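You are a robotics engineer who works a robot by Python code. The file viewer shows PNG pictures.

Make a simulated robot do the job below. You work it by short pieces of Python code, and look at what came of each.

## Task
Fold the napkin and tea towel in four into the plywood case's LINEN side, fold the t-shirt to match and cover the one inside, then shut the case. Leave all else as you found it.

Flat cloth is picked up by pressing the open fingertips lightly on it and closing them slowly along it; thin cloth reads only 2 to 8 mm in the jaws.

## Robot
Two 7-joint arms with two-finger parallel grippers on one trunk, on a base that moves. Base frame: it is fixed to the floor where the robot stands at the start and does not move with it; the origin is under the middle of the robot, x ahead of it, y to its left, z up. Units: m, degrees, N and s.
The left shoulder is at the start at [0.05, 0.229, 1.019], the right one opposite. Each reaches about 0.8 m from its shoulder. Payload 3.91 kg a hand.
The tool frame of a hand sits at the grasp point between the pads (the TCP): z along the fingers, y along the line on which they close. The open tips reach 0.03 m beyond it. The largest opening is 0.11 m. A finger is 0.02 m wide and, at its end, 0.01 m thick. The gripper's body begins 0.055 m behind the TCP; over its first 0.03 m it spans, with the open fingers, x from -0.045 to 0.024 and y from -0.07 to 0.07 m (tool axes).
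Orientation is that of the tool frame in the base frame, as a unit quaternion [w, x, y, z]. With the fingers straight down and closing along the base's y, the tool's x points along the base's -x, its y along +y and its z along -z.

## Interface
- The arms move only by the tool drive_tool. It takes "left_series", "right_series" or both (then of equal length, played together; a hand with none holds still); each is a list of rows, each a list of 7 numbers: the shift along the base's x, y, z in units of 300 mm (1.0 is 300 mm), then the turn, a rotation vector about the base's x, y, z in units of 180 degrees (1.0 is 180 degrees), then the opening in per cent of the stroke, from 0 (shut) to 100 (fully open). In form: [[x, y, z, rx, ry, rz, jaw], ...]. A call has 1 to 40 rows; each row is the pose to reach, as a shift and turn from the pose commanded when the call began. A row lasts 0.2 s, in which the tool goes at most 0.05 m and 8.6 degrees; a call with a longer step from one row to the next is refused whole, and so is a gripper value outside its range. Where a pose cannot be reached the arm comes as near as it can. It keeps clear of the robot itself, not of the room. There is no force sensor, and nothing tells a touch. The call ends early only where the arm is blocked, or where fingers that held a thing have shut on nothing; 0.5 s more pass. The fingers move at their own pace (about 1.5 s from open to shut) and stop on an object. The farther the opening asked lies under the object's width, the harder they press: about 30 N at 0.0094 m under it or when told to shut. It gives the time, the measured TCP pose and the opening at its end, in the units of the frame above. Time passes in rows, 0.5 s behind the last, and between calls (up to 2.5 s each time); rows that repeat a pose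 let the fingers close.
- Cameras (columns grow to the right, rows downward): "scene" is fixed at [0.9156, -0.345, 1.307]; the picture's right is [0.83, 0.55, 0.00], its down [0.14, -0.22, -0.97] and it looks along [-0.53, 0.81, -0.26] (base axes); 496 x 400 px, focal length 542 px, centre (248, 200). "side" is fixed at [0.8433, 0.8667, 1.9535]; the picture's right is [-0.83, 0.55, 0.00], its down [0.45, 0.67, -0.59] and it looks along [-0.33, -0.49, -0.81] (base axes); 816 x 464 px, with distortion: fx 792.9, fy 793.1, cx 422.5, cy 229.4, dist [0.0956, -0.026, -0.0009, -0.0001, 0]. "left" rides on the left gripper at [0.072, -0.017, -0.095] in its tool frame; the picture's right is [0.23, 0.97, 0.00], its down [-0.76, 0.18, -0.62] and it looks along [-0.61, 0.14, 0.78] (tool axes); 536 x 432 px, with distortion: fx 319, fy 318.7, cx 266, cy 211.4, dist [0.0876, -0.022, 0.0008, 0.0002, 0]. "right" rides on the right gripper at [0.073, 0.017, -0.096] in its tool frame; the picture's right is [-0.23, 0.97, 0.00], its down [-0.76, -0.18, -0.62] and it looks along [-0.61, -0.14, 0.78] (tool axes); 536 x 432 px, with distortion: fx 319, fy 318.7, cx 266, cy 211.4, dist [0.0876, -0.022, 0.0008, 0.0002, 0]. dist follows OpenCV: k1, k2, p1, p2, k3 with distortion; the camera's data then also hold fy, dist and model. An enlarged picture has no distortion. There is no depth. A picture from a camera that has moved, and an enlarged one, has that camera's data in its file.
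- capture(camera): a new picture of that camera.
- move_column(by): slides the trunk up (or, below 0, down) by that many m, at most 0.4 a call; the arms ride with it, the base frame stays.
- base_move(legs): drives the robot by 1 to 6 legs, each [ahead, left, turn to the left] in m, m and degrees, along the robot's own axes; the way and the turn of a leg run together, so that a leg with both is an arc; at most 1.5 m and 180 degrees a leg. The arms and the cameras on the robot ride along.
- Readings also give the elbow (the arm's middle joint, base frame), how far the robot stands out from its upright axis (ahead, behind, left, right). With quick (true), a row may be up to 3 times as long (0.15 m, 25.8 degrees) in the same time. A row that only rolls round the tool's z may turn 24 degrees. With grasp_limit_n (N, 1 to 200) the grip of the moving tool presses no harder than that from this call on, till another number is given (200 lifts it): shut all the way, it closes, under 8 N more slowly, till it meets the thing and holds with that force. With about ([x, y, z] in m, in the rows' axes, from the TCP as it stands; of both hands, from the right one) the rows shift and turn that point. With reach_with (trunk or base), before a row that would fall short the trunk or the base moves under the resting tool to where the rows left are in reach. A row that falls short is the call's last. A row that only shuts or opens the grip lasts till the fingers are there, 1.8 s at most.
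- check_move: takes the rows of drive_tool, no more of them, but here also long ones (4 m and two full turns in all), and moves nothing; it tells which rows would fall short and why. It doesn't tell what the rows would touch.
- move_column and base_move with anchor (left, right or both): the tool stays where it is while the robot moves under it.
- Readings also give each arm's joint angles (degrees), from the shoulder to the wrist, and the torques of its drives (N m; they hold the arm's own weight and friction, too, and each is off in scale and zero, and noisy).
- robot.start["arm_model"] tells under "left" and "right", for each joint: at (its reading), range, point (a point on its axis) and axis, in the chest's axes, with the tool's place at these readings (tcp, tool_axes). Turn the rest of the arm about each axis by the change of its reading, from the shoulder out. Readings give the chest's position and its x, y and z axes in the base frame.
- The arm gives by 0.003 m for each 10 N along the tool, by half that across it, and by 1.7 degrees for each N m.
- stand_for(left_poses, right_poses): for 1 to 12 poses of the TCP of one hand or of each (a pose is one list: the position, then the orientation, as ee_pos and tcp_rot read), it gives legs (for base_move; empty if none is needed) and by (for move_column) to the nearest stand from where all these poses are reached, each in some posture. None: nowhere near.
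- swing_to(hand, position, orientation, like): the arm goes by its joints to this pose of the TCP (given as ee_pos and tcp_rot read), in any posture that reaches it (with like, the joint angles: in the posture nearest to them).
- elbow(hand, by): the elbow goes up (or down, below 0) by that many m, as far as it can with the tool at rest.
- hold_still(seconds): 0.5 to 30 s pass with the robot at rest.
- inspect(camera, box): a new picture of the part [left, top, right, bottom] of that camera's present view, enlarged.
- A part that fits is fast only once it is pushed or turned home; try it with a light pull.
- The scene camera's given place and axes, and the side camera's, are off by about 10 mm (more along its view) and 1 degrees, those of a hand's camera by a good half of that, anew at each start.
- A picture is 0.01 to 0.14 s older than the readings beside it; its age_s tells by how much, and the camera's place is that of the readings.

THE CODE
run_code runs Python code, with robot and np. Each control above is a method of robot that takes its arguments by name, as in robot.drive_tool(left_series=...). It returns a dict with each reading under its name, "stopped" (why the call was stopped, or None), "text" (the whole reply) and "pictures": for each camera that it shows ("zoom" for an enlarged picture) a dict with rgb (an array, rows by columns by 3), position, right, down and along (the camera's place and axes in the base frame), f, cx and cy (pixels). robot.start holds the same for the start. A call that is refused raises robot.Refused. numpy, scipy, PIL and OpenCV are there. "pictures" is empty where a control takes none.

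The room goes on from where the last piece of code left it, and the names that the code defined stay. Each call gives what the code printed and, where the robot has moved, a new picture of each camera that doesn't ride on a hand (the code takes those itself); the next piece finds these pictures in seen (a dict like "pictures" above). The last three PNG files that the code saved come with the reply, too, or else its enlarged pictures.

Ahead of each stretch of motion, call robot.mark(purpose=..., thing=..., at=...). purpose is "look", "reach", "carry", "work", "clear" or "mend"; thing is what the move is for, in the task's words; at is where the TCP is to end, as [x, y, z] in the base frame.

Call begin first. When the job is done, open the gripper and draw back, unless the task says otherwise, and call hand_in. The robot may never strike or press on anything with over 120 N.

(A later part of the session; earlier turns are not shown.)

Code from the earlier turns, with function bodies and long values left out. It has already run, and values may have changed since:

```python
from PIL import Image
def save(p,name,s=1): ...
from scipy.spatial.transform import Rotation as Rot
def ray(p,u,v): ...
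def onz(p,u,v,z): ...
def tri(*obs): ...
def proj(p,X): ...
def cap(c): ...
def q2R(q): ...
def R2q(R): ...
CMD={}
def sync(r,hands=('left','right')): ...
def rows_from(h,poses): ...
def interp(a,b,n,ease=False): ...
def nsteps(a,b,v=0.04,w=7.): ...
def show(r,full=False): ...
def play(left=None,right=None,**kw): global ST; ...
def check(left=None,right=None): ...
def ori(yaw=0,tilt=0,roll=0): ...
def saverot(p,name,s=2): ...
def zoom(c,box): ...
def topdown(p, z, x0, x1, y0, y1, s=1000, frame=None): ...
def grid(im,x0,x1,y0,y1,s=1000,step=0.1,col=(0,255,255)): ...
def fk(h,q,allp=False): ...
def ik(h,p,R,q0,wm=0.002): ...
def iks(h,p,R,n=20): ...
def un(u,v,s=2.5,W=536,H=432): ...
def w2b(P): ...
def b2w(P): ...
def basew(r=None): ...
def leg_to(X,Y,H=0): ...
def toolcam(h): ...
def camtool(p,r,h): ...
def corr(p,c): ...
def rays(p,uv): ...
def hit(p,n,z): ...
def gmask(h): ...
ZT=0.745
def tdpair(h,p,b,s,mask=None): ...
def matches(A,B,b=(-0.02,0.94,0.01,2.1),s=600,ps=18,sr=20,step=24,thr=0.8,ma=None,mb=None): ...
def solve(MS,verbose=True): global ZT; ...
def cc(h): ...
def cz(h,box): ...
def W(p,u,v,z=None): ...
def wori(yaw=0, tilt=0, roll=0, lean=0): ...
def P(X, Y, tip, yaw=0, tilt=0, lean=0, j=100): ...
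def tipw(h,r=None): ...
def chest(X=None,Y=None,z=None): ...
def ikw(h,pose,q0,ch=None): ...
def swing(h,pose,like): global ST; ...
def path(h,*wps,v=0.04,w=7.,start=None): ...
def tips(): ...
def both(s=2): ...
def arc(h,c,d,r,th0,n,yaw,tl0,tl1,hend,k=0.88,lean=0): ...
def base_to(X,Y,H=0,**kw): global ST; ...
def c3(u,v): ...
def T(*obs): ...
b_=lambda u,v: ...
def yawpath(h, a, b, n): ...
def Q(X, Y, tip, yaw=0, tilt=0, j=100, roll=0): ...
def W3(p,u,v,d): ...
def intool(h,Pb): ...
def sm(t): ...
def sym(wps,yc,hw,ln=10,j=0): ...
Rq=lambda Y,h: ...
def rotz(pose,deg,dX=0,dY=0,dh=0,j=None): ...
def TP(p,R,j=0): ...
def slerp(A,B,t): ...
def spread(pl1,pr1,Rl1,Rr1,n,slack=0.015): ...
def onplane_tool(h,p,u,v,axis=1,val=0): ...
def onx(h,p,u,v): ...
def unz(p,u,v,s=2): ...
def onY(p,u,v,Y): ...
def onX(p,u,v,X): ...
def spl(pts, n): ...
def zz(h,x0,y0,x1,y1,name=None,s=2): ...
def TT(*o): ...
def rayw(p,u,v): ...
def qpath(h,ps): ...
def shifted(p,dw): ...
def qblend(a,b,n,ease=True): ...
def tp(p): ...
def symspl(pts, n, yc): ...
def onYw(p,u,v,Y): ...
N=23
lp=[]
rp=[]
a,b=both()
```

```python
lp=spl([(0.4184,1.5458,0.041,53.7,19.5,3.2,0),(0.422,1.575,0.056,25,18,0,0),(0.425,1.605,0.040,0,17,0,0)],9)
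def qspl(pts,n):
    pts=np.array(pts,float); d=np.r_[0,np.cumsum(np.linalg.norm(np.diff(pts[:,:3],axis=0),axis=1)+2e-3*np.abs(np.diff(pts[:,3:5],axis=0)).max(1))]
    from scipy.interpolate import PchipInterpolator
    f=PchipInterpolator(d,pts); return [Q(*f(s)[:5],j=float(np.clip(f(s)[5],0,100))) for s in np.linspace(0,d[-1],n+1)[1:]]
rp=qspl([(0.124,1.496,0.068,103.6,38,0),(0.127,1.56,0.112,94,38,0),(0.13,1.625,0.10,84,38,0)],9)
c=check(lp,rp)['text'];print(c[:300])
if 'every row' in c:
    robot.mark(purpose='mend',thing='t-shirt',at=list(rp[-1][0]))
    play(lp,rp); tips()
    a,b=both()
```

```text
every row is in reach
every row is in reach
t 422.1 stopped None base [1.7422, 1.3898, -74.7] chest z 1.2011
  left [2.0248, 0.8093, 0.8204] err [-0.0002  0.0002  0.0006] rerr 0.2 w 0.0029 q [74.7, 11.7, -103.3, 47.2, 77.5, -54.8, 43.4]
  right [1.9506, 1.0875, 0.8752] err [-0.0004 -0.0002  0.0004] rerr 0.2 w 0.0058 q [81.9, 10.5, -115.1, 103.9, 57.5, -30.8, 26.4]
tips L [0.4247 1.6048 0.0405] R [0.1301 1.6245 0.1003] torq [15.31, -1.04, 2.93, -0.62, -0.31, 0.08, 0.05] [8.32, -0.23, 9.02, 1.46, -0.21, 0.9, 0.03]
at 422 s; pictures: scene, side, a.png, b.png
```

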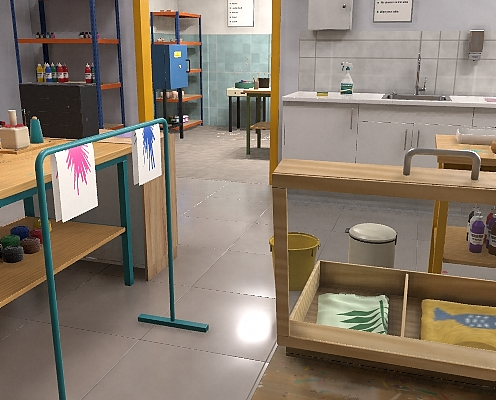

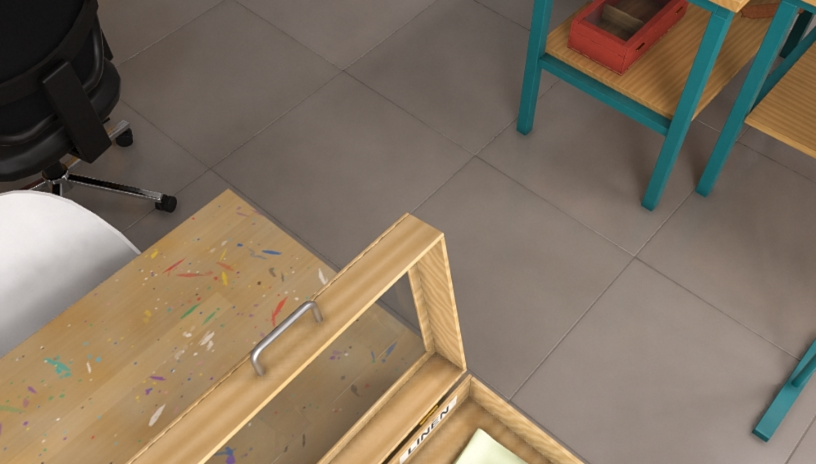

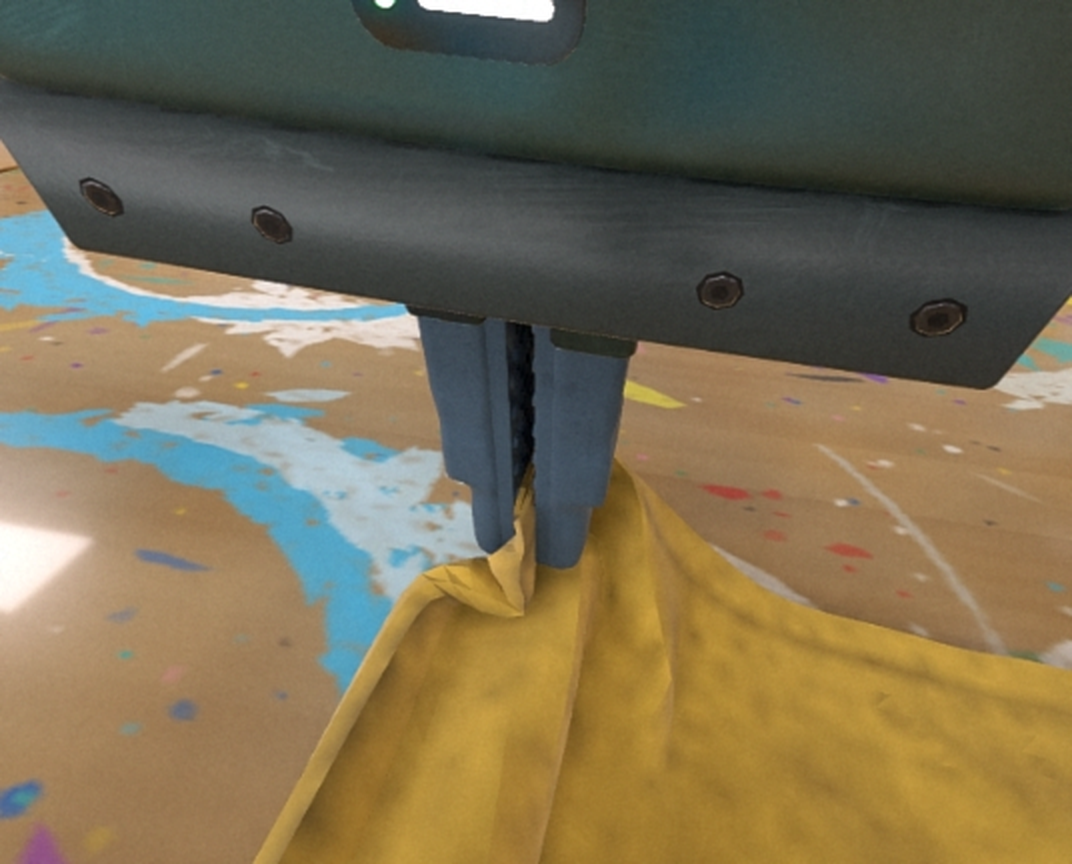

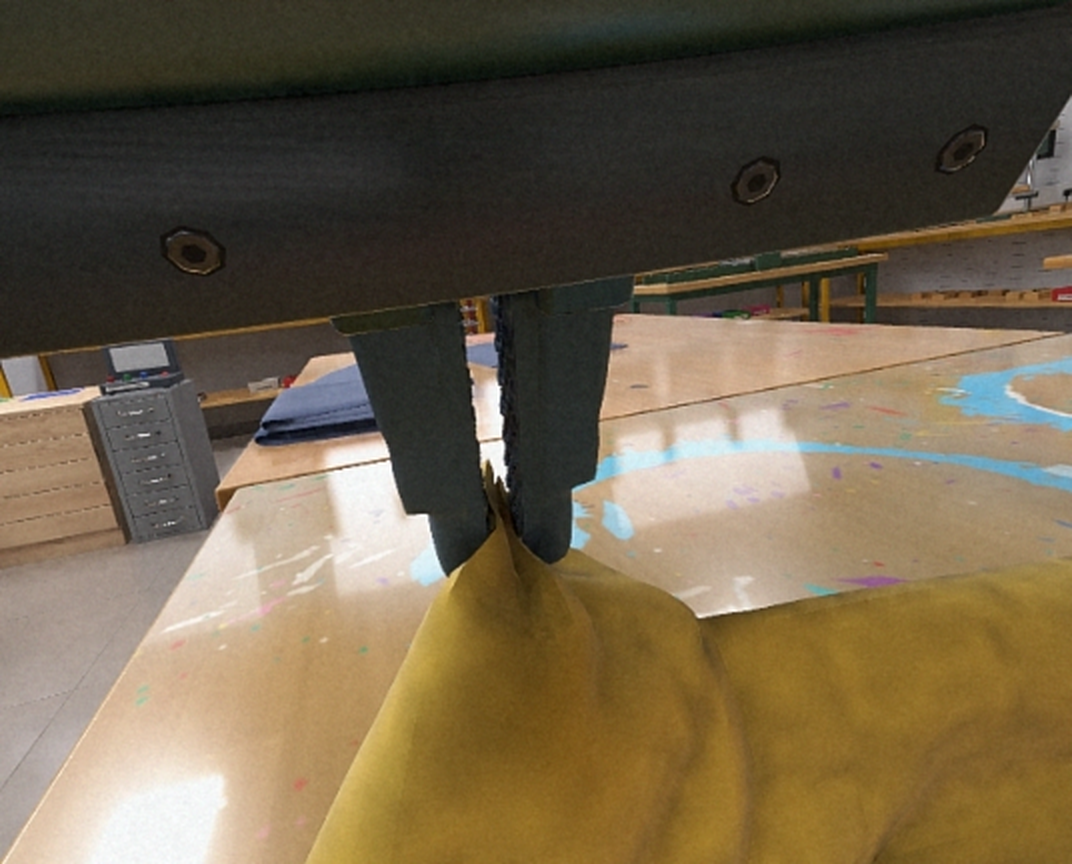

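```python
lp=path('left',P(0.425,1.612,0.040,0,17,0,0)+[1],P(0.425,1.612,0.040,0,17,0,25)+[1],P(0.418,1.63,0.085,0,17,-6,35)+[2],P(0.375,1.70,0.075,0,14,-28,45)+[4])
c=check(lp,None)['text'];print(c[:300],qpath('left',lp))
if 'every row' in c:
    play(lp,None); tips()
    a,b=both()
```

```text
every row is in reach
every row is in reach [ 52.  37. -57.  65.  85. -64.  10.]
t 424.5 stopped None base [1.7422, 1.3898, -74.7] chest z 1.2015
  left [2.1177, 0.8838, 0.852] err [-0.0001  0.0001  0.0001] rerr 0.5 w 0.0498 q [68.8, 41.4, -89.0, 64.8, 107.1, -49.6, 7.8]
  right [1.9504, 1.0875, 0.875] err [-0.0006 -0.0002  0.0002] rerr 0.2 w 0.0058 q [81.9, 10.5, -115.2, 103.8, 57.5, -30.7, 26.3]
tips L [0.3751 1.6999 0.0752] R [0.13   1.6243 0.1001] torq [12.86, 1.12, 4.49, 0.01, 0.18, 0.16, 0.08] [8.93, -0.36, 9.21, 1.25, -0.07, 0.67, 0.08]
at 424 s; pictures: scene, side, a.png, b.png
```

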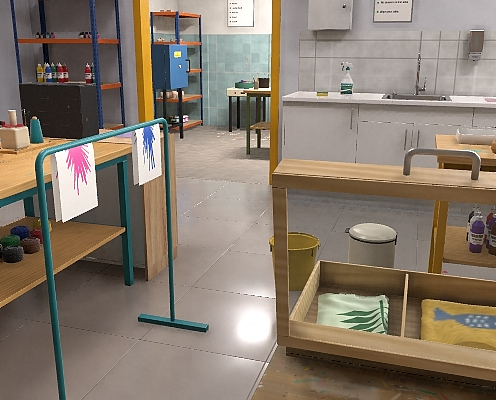

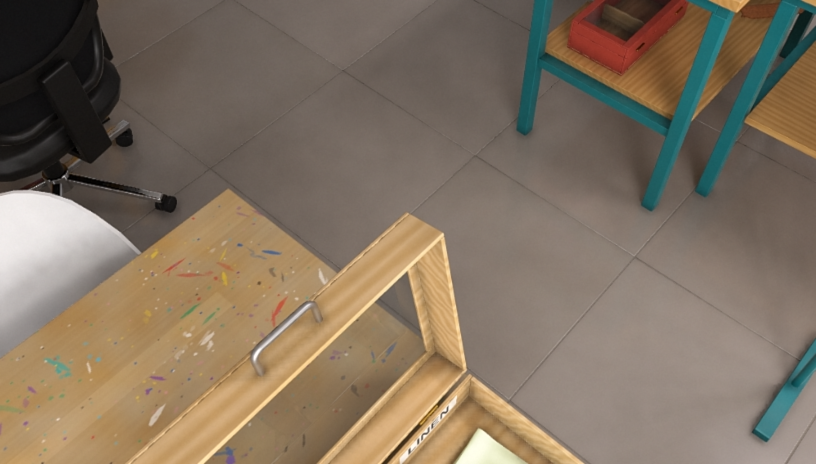

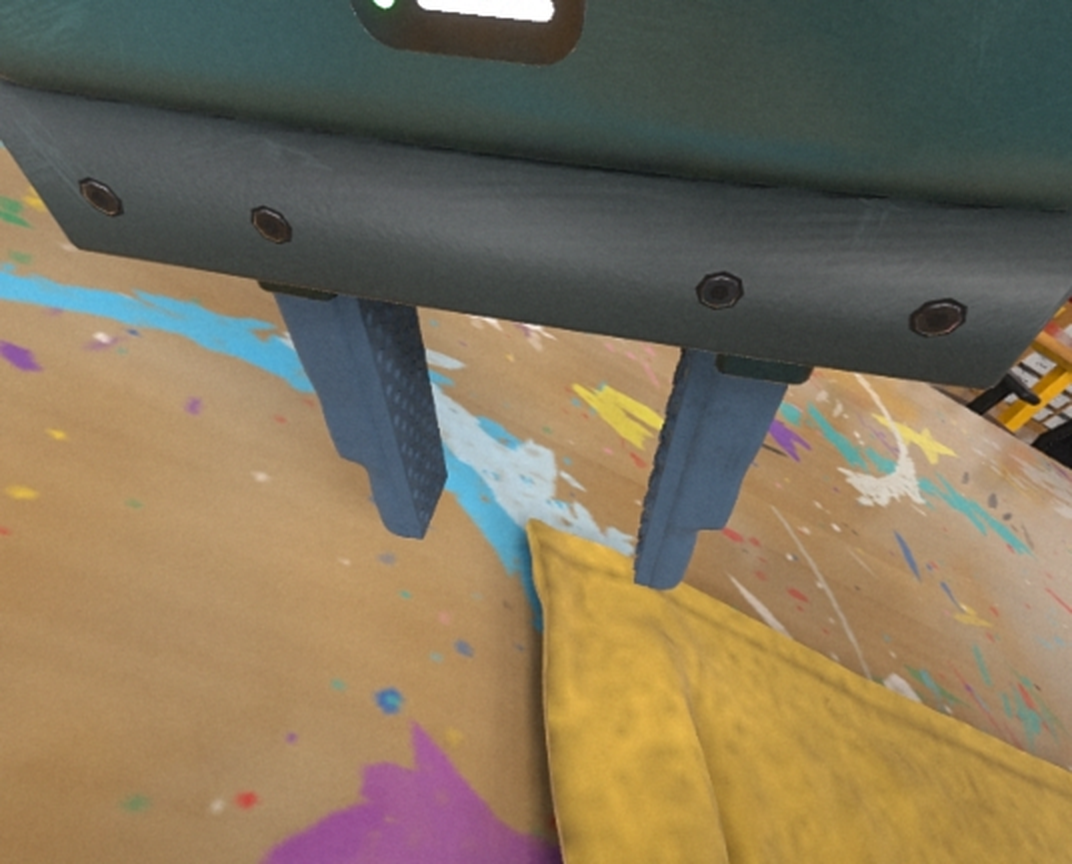

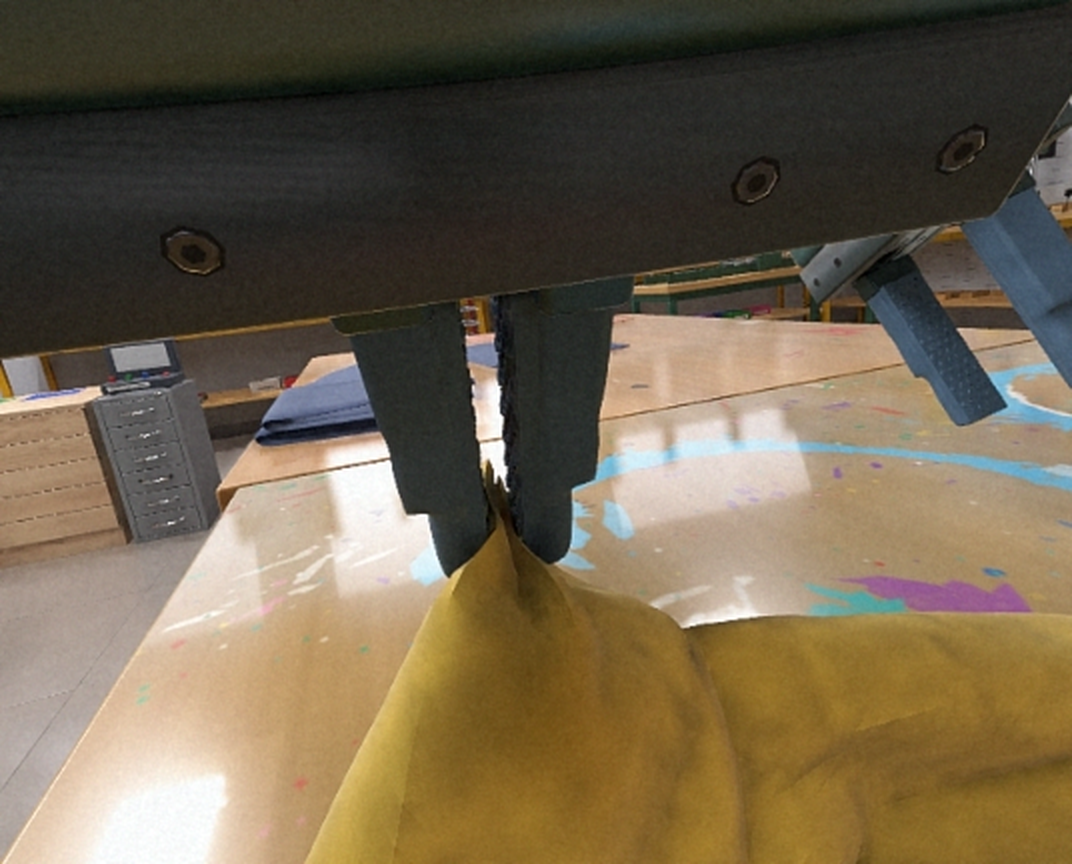

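```python
for uv in ((528,520),(535,590),(543,680),(552,770),(563,860)):
    print(uv,[np.round(W(a,*un(*uv,2),ZT+h),3)[:2] for h in (0.005,0.02,0.035)])
for uv in ((690,628),(800,617),(930,613),(1070,617)):
    print(uv,[np.round(W(b,*un(*uv,2),ZT+h),3)[:2] for h in (0.005,0.02,0.035,0.05)])
print('hem',[np.round(W(a,*un(*uv,2),ZT+0.004),3)[:2] for uv in ((700,590),(880,682),(1070,773))])
Z4=zz('left',420,480,780,862,'a.png')
```

```text
(528, 520) [array([0.448, 1.672]), array([0.433, 1.678]), array([0.417, 1.685])]
(535, 590) [array([0.416, 1.665]), array([0.404, 1.672]), array([0.391, 1.679])]
(543, 680) [array([0.383, 1.657]), array([0.373, 1.665]), array([0.363, 1.672])]
(552, 770) [array([0.357, 1.651]), array([0.349, 1.659]), array([0.341, 1.667])]
(563, 860) [array([0.335, 1.646]), array([0.329, 1.654]), array([0.323, 1.663])]
(690, 628) [array([0.217, 1.712]), array([0.206, 1.689]), array([0.195, 1.667]), array([0.184, 1.644])]
(800, 617) [array([0.26 , 1.699]), array([0.244, 1.678]), array([0.229, 1.657]), array([0.214, 1.635])]
(930, 613) [array([0.303, 1.68 ]), array([0.284, 1.661]), array([0.264, 1.641]), array([0.244, 1.622])]
(1070, 617) [array([0.341, 1.658]), array([0.317, 1.641]), array([0.294, 1.624]), array([0.271, 1.607])]
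hem [array([0.457, 1.583]), array([0.454, 1.479]), array([0.456, 1.353])]
at 424 s; pictures: a.png
```

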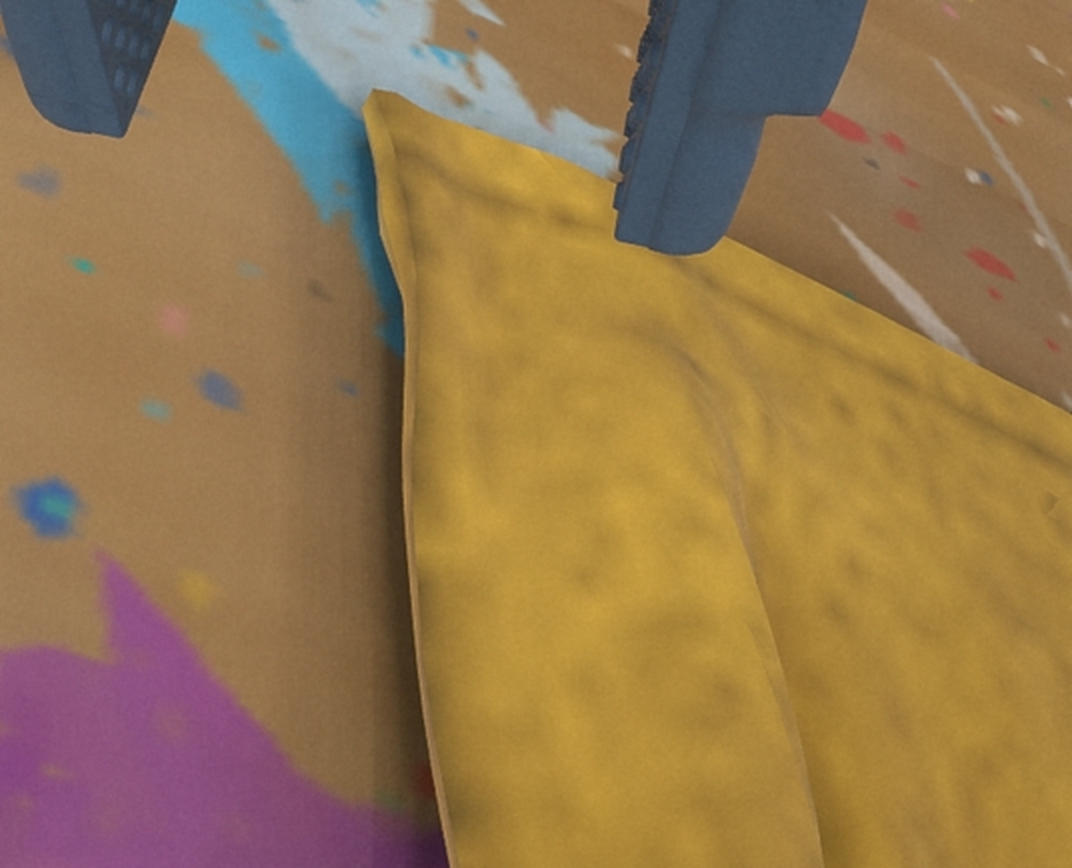

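```python
lp=spl([(0.375,1.70,0.075,0,14,-28,45),(0.32,1.685,0.035,0,9,-40,34),(0.295,1.665,0.019,0,7,-42,32),(0.30,1.622,0.019,0,7,-42,32)],7)
rp=path('right',Q(0.13,1.615,0.125,84,38,0)+[4])
c=check(lp,rp)['text'];print(c[:300],qpath('left',lp))
if 'every row' in c:
    robot.mark(purpose='reach',thing='t-shirt',at=list(w2b([0.41,1.645,ZT+0.04])))
    play(lp,rp); tips()
    a,b=both()
```

```text
every row is in reach
every row is in reach [ 37.  33. -48.  69.  89. -63.   7.]
t 426.3 stopped None base [1.7422, 1.3898, -74.7] chest z 1.202
  left [2.0293, 0.9339, 0.7926] err [-0.0003  0.0002  0.0003] rerr 0.3 w 0.0359 q [56.2, 39.8, -85.0, 69.2, 117.0, -45.4, 2.2]
  right [1.9411, 1.0846, 0.9] err [-0.0003 -0.0004  0.0002] rerr 0.2 w 0.0058 q [85.8, 12.7, -114.8, 107.7, 60.3, -31.2, 26.3]
tips L [0.2997 1.6219 0.0192] R [0.1304 1.6146 0.1251] torq [12.27, 1.62, 4.13, 1.27, 0.46, 0.19, 0.01] [8.15, -0.88, 8.66, 0.33, -0.27, 0.84, 0.02]
at 426 s; pictures: scene, side, a.png, b.png
```

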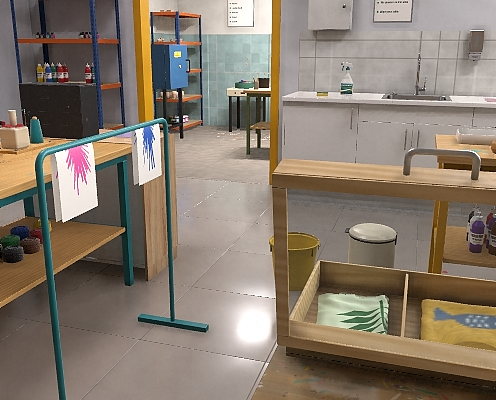

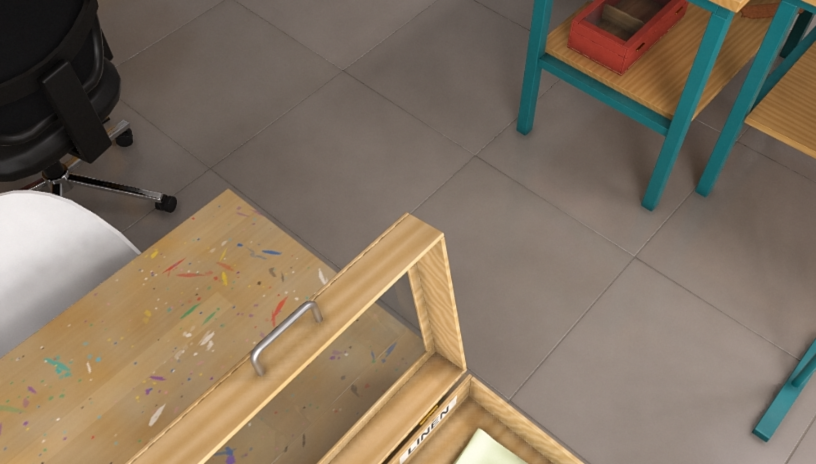

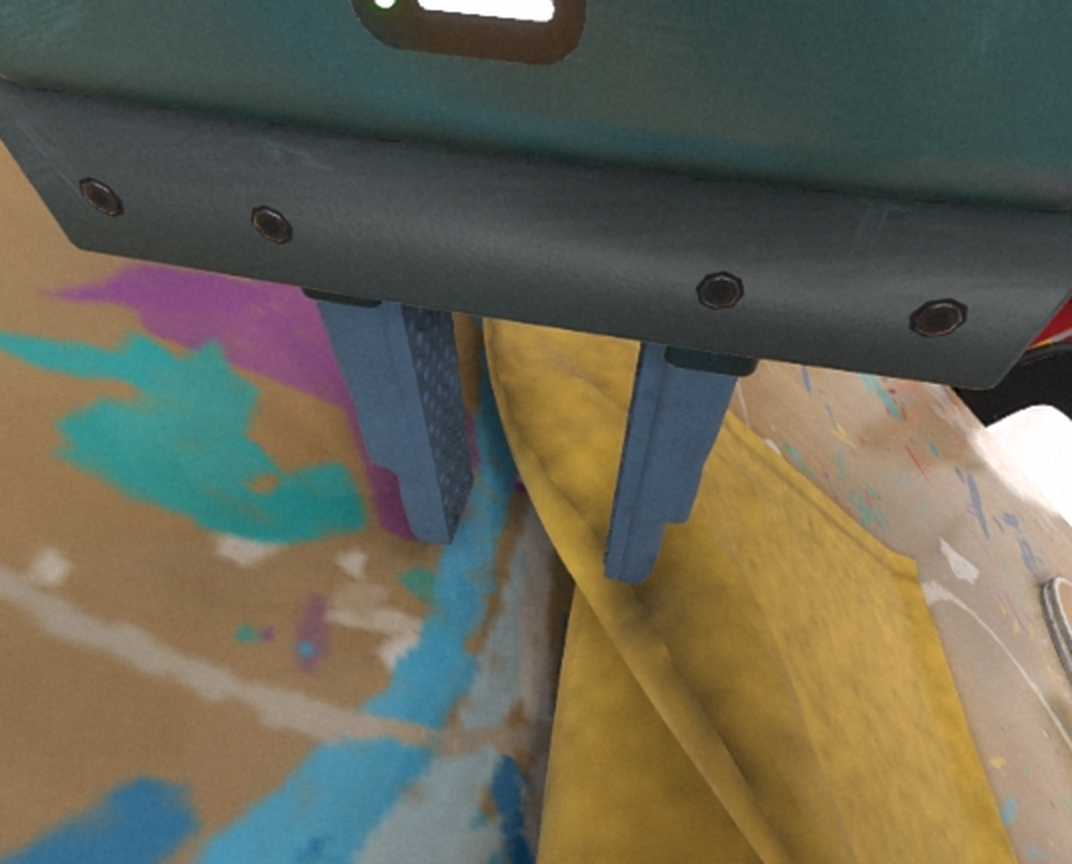

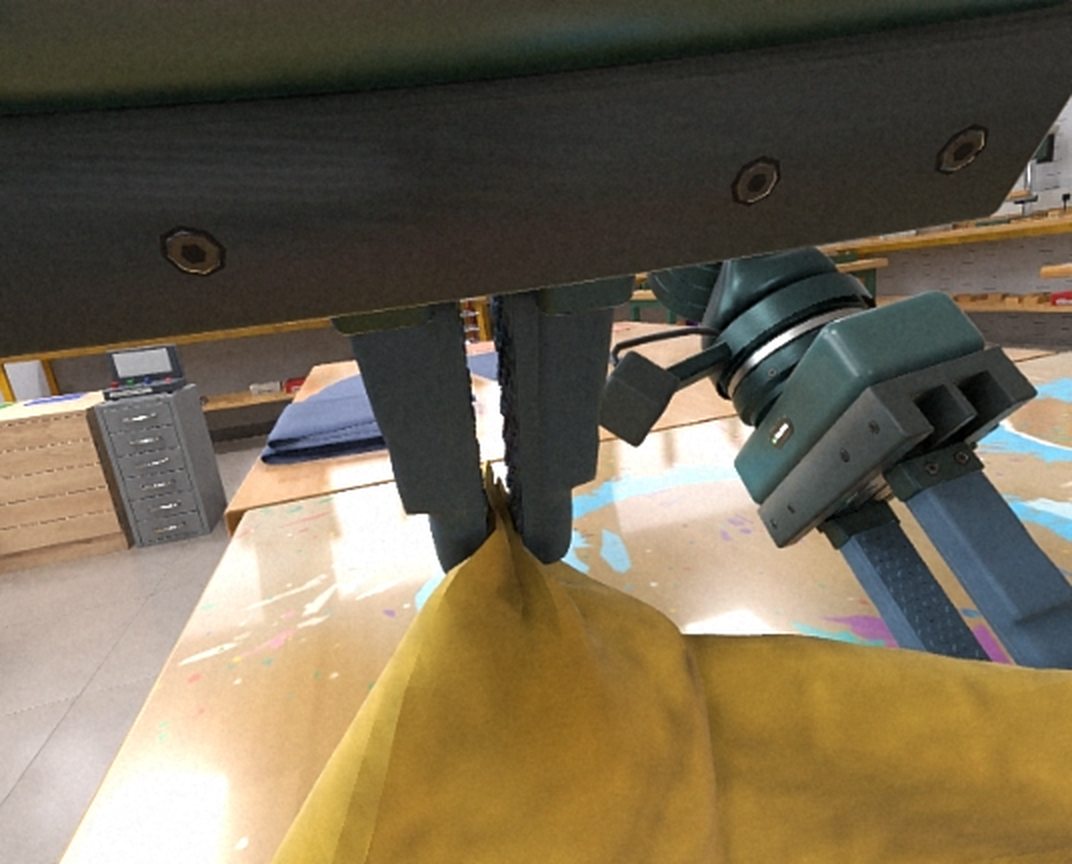

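```python
lp=spl([(0.30,1.622,0.019,0,7,-42,32),(0.32,1.607,0.019,0,8,-42,32),(0.37,1.612,0.0195,0,11,-42,32),(0.41,1.622,0.020,0,14,-42,32)],7)
c=check(lp,None)['text'];print(c[:300],qpath('left',lp))
if 'every row' in c:
    play(lp,None); tips()
    a,b=both()
```

```text
every row is in reach
every row is in reach [ 54.  12. -38.  23.  85. -65. -21.]
t 428.6 stopped None base [1.7422, 1.3898, -74.7] chest z 1.202
  left [2.058, 0.8302, 0.7932] err [0.0003 0.0001 0.0004] rerr 0.1 w 0.0359 q [60.0, 16.4, -74.2, 23.7, 121.0, -58.1, -22.4]
  right [1.9412, 1.0847, 0.8998] err [-0.0002 -0.0003  0.    ] rerr 0.2 w 0.0058 q [85.8, 12.6, -114.8, 107.7, 60.3, -31.3, 26.3]
tips L [0.41   1.6223 0.0204] R [0.1303 1.6147 0.1249] torq [14.78, 0.43, 1.72, 1.47, 0.58, -0.13, 0.01] [8.57, -0.12, 9.22, 0.68, -0.11, 0.72, 0.08]
at 429 s; pictures: scene, side, a.png, b.png
```

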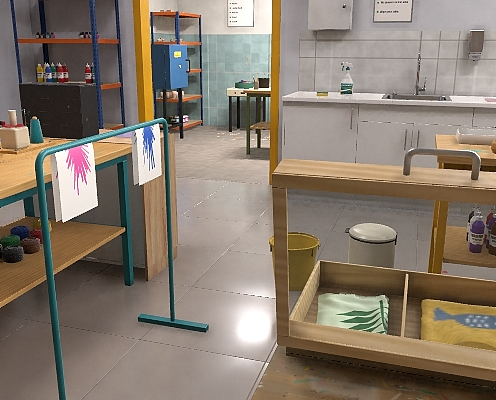

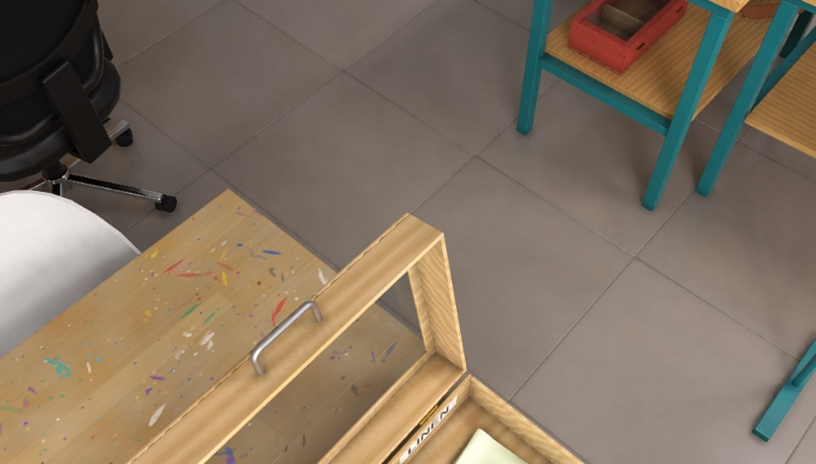

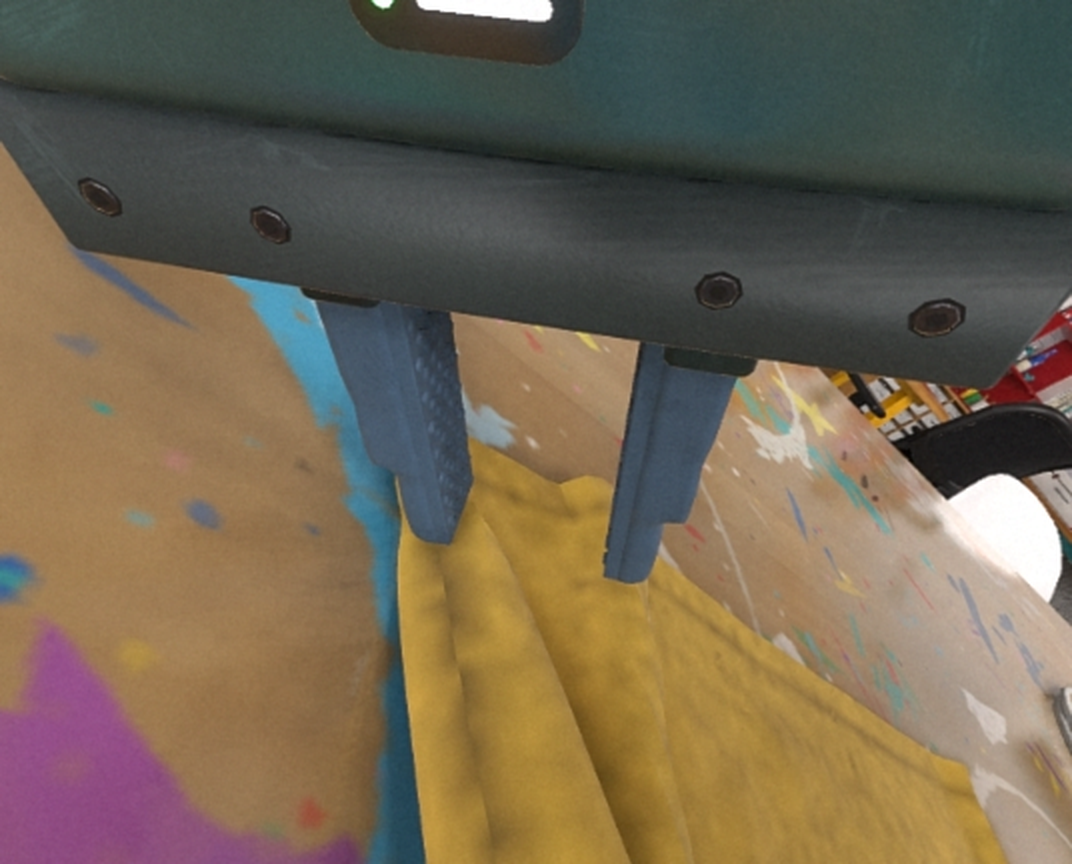

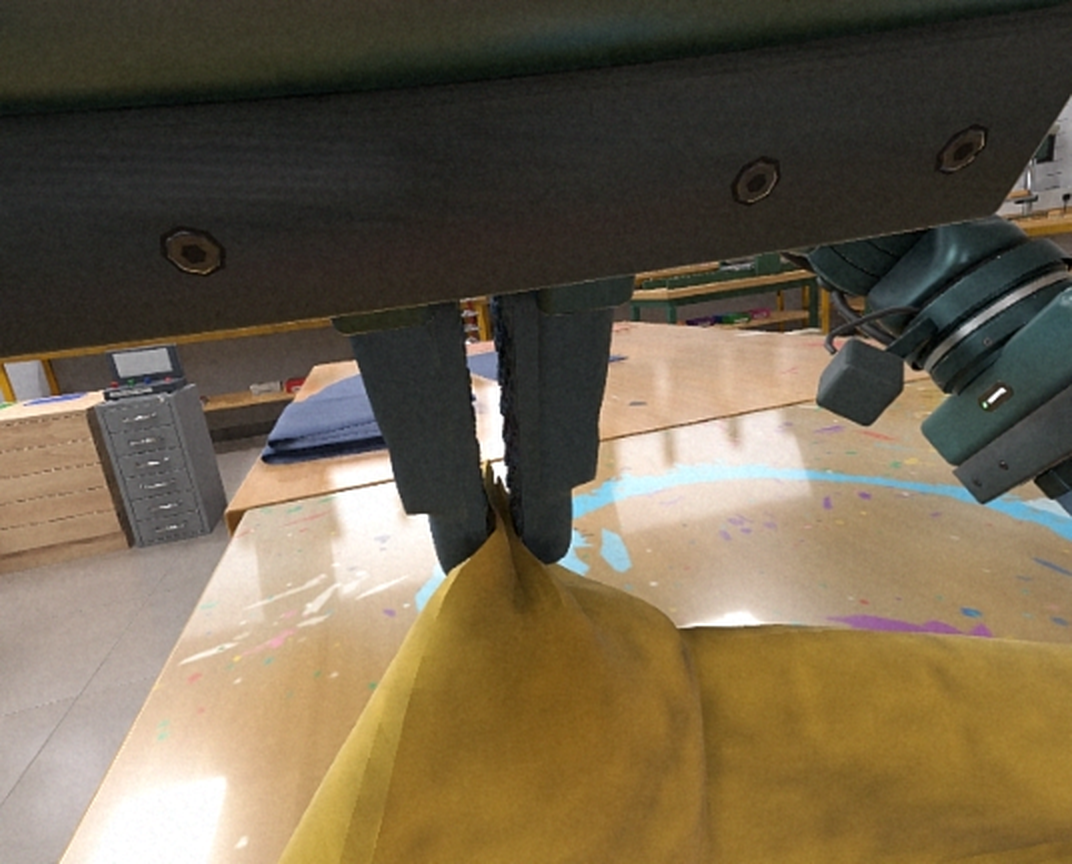

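```python
lp=spl([(0.41,1.622,0.020,0,14,-42,32),(0.385,1.655,0.045,0,12,-42,32),(0.32,1.67,0.03,0,8,-42,36),(0.295,1.645,0.0195,0,7,-42,36),(0.293,1.58,0.0205,0,7,-42,36)],9)
c=check(lp,None)['text'];print(c[:300],qpath('left',lp))
if 'every row' in c:
    robot.mark(purpose='mend',thing='t-shirt',at=list(lp[-1][0]))
    play(lp,None); tips()
    a,b=both()
```

```text
every row is in reach
every row is in reach [ 37.  31. -51.  72.  86. -59.  13.]
t 431.2 stopped None base [1.7422, 1.3898, -74.7] chest z 1.2016
  left [1.9869, 0.9301, 0.7939] err [-0.0003  0.0007  0.0001] rerr 0.3 w 0.0393 q [56.3, 37.1, -86.0, 72.8, 111.9, -41.7, 9.5]
  right [1.9411, 1.0845, 0.8998] err [-0.0003 -0.0005  0.    ] rerr 0.2 w 0.0058 q [85.9, 12.7, -114.8, 107.7, 60.3, -31.3, 26.3]
tips L [0.2924 1.5798 0.0207] R [0.1305 1.6145 0.1249] torq [11.72, 1.87, 4.36, 1.94, 0.42, 0.15, -0.01] [8.23, -0.45, 9.1, 0.85, -0.13, 0.81, 0.06]
at 431 s; pictures: scene, side, a.png, b.png
```

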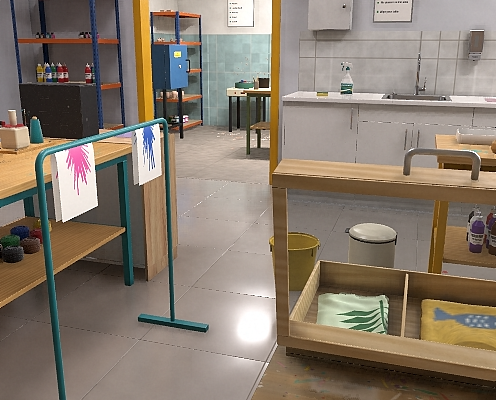

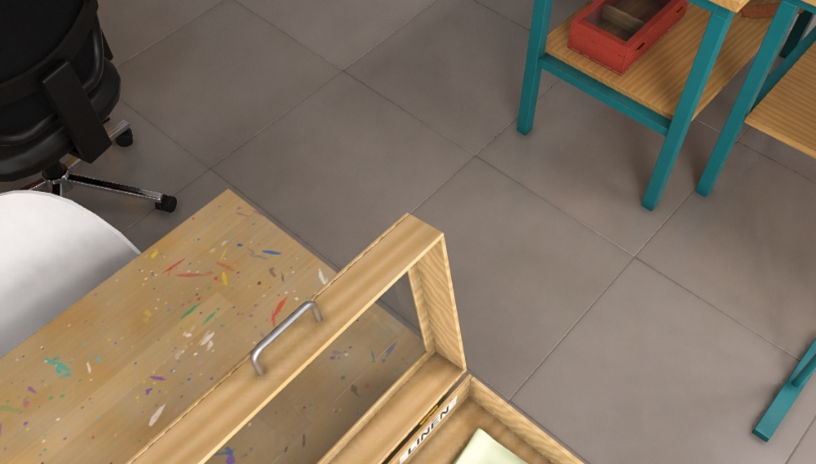

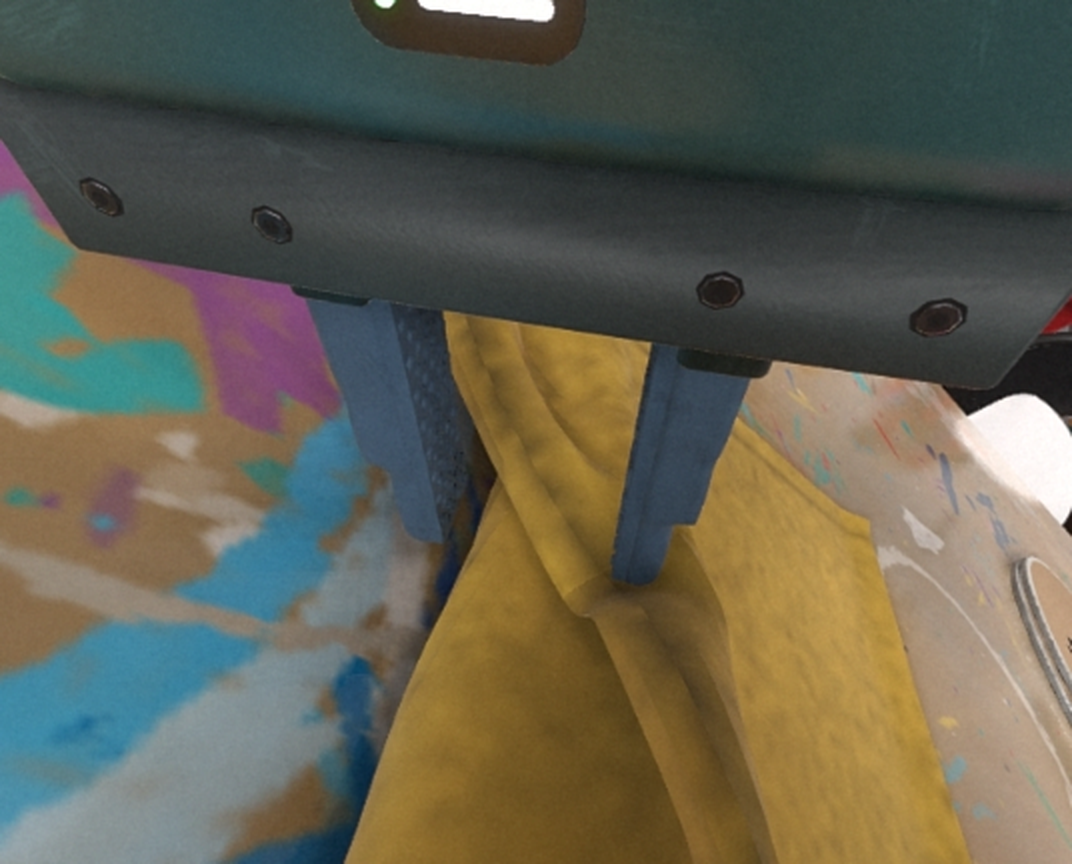

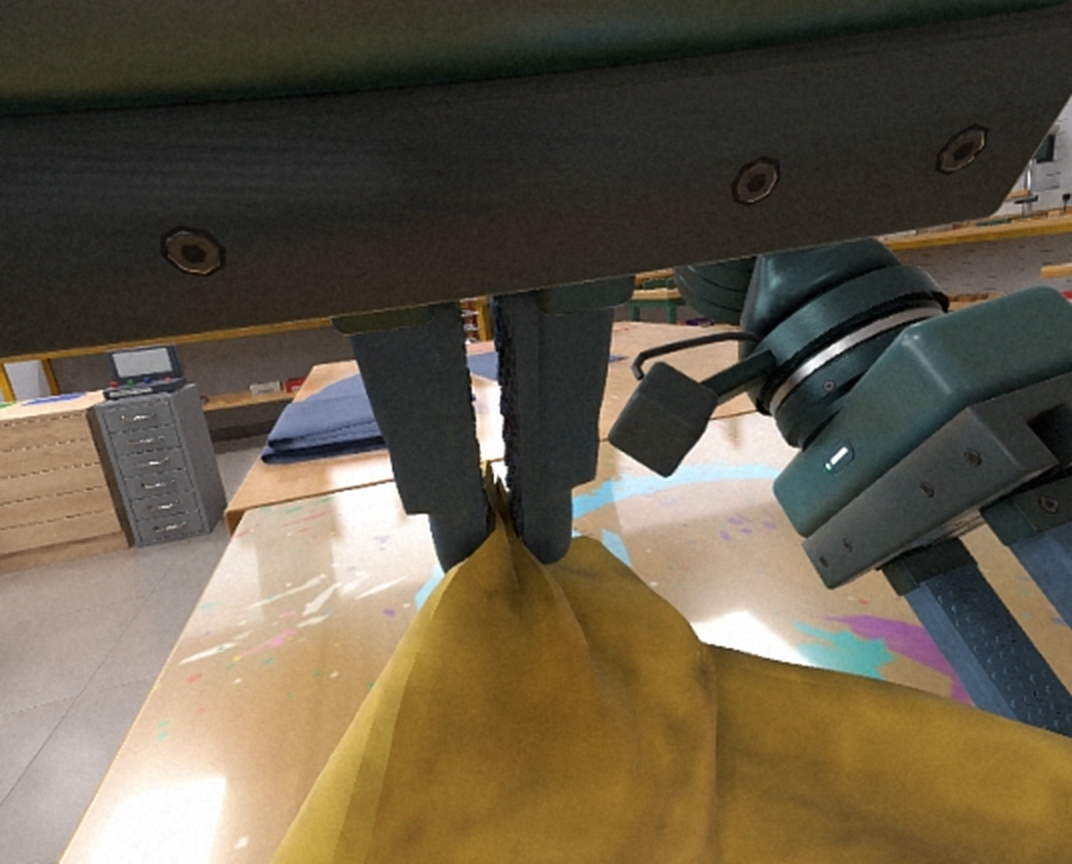

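```python
lp=path('left',P(0.293,1.578,0.0295,0,7,-42,60)+[2],P(0.305,1.560,0.0290,0,7,-42,60)+[2],P(0.335,1.566,0.0292,0,9,-42,60)+[3])
c=check(lp,None)['text'];print(c[:300],qpath('left',lp))
if 'every row' in c:
    play(lp,None); tips()
    a,b=both()
```

```text
every row is in reach
every row is in reach [ 43.  25. -51.  62.  86. -60.   9.]
t 433.3 stopped None base [1.7422, 1.3898, -74.7] chest z 1.2021
  left [1.9839, 0.8865, 0.8029] err [-0.0006  0.0006  0.0005] rerr 0.3 w 0.0663 q [58.6, 30.4, -84.7, 62.4, 114.2, -44.4, 5.2]
  right [1.9411, 1.0846, 0.8997] err [-0.0003 -0.0004 -0.0001] rerr 0.2 w 0.0058 q [85.8, 12.6, -114.8, 107.6, 60.2, -31.2, 26.3]
tips L [0.3343 1.5655 0.0298] R [0.1304 1.6146 0.1248] torq [13.13, 1.04, 3.71, 1.85, 0.29, 0.24, 0.06] [8.54, -0.22, 9.0, 0.75, -0.12, 0.77, 0.05]
at 433 s; pictures: scene, side, a.png, b.png
```

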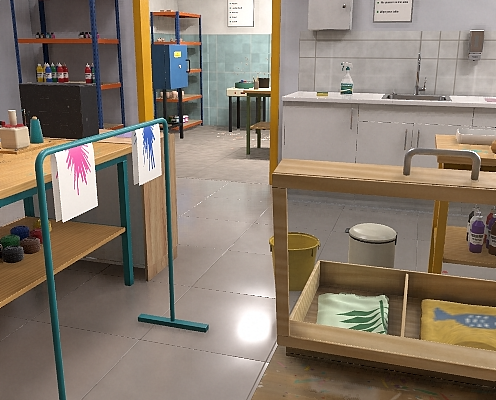

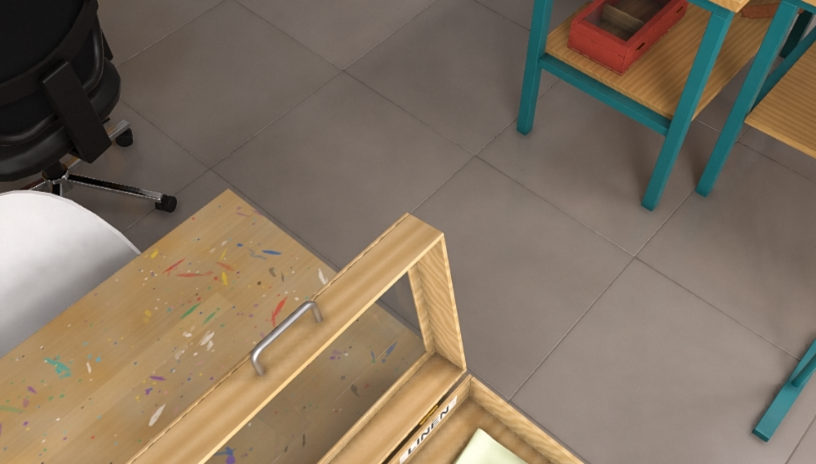

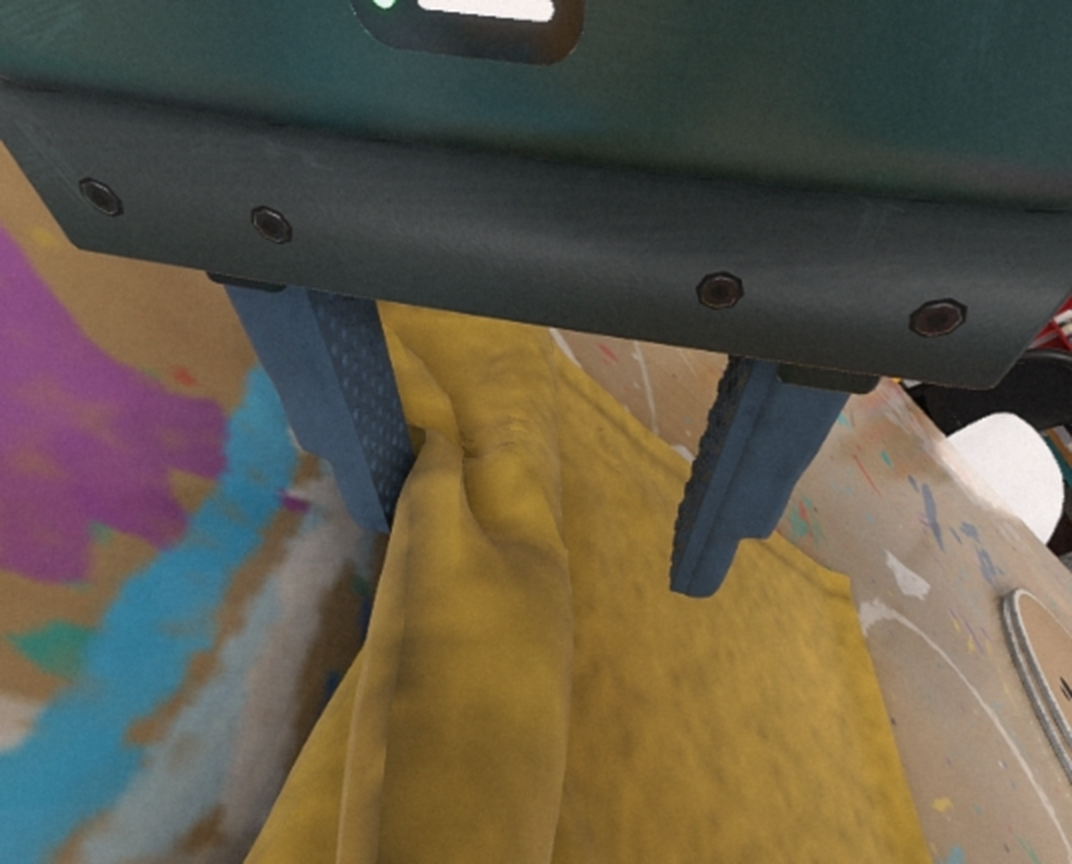

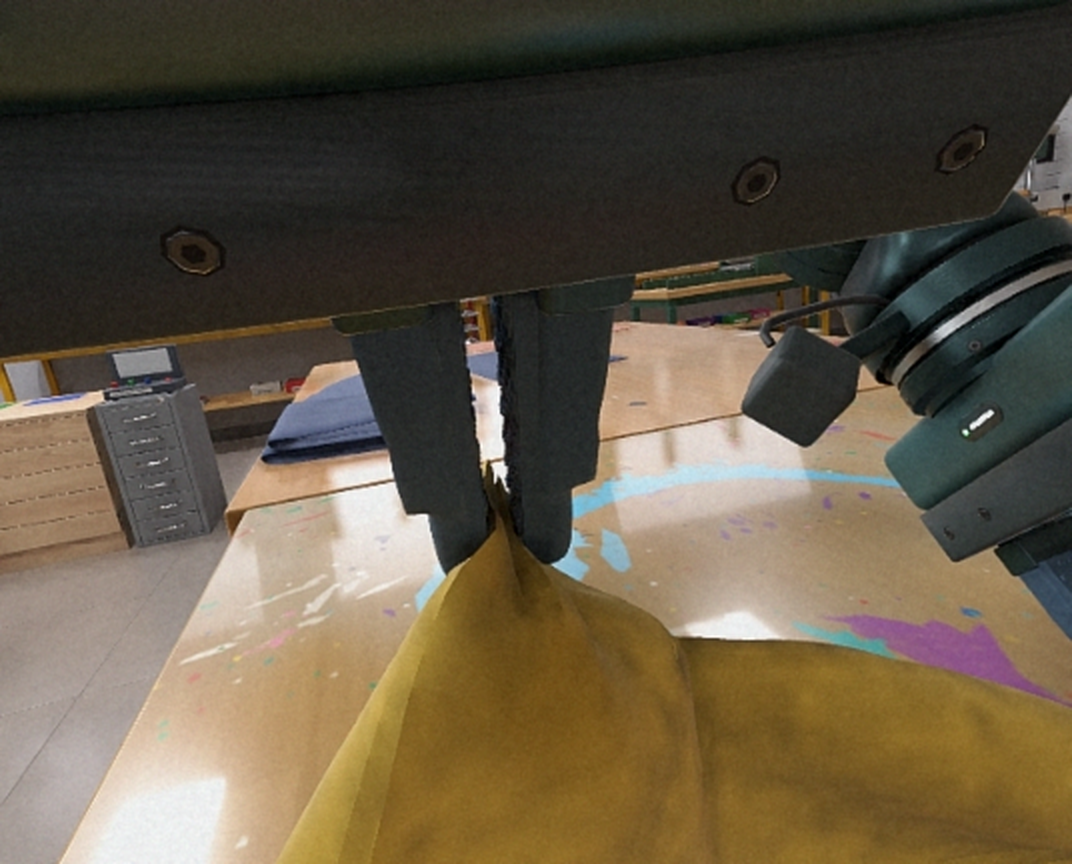

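```python
lp=spl([(0.335,1.566,0.0292,0,9,-42,60),(0.335,1.62,0.06,0,9,-42,60),(0.31,1.70,0.16,-35,5,-28,80),(0.22,1.73,0.27,-90,0,-12,100)],14)
c=check(lp,None)['text'];print(c[:300],qpath('left',lp))
if 'every row' in c:
    robot.mark(purpose='clear',thing='t-shirt',at=list(lp[-1][0]))
    play(lp,None); tips()
    a=cc('left');saverot(a,'a.png',2)
    td=topdown(a,ZT+0.005,-0.1,0.52,1.12,1.86,1400,frame=w2b); Image.fromarray(td).save('b.png')
```

```text
every row is in reach
every row is in reach [ 94.  61. -89. 107. 102. -85. -44.]
Traceback (most recent call last):
  File "code174", line 5, in <module>
    play(lp,None); tips()
    ~~~~^^^^^^^^^
  File "code5", line 37, in play
    r=robot.drive_tool(**a,**kw); ST=r
Refused: row 6 steps farther than a row can; nothing moved
at 433 s; pictures: scene, side
```

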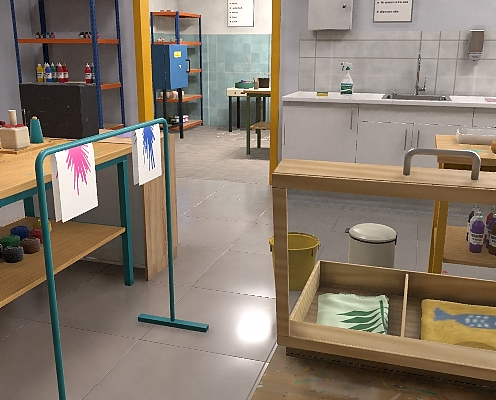

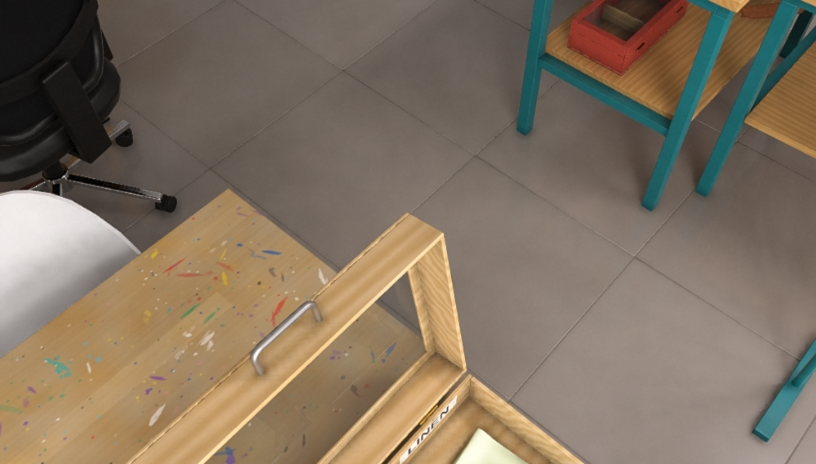

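```python
def even(h,poses,v=0.04,w=8.0,n=None):
    ps=[CMD[h]]+list(poses)
    c=[max(np.linalg.norm(b[0]-a[0])/v,np.degrees((b[1]*a[1].inv()).magnitude())/w,1e-6) for a,b in zip(ps,ps[1:])]
    s=np.r_[0,np.cumsum(c)]; n=max(n or 0,int(np.ceil(s[-1]))); out=[]
    for t in np.linspace(0,s[-1],n+1)[1:]:
        i=min(np.searchsorted(s,t,side='left'),len(ps)-1); i=max(i,1); f=(t-s[i-1])/(s[i]-s[i-1]); a,b=ps[i-1],ps[i]
        out.append([a[0]+(b[0]-a[0])*f,Rot.from_rotvec((b[1]*a[1].inv()).as_rotvec()*f)*a[1],a[2]+(b[2]-a[2])*f])
    return out
lp=even('left',spl([(0.335,1.566,0.0292,0,9,-42,60),(0.335,1.62,0.06,0,9,-42,60),(0.31,1.70,0.16,-35,5,-28,80),(0.22,1.73,0.27,-90,0,-12,100)],60))
c=check(lp,None)['text'];print(len(lp),c[:300],qpath('left',lp))
if 'every row' in c:
    play(lp,None); tips()
    a=cc('left');saverot(a,'a.png',2)
    td=topdown(a,ZT+0.005,-0.1,0.52,1.12,1.86,1400,frame=w2b); Image.fromarray(td).save('b.png')
```

```text
every row is in reach
14 every row is in reach [ 94.  61. -89. 107. 102. -85. -44.]
t 436.6 stopped None base [1.7422, 1.3898, -74.7] chest z 1.2007
  left [2.1, 1.0337, 1.0515] err [-0.0002  0.0008  0.001 ] rerr 0.3 w 0.11 q [89.5, 61.2, -82.6, 107.3, 100.0, -88.1, -43.7]
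  right [1.9411, 1.0848, 0.9001] err [-0.0003 -0.0002  0.0003] rerr 0.2 w 0.0058 q [86.0, 12.7, -114.7, 107.8, 60.5, -31.3, 26.3]
tips L [0.2192 1.7301 0.271 ] R [0.1302 1.6146 0.1252] torq [9.79, -0.86, 4.57, -0.97, 0.12, -0.03, -0.01] [8.32, 0.14, 9.12, 0.63, -0.21, 0.69, 0.09]
at 437 s; pictures: scene, side, a.png, b.png
```

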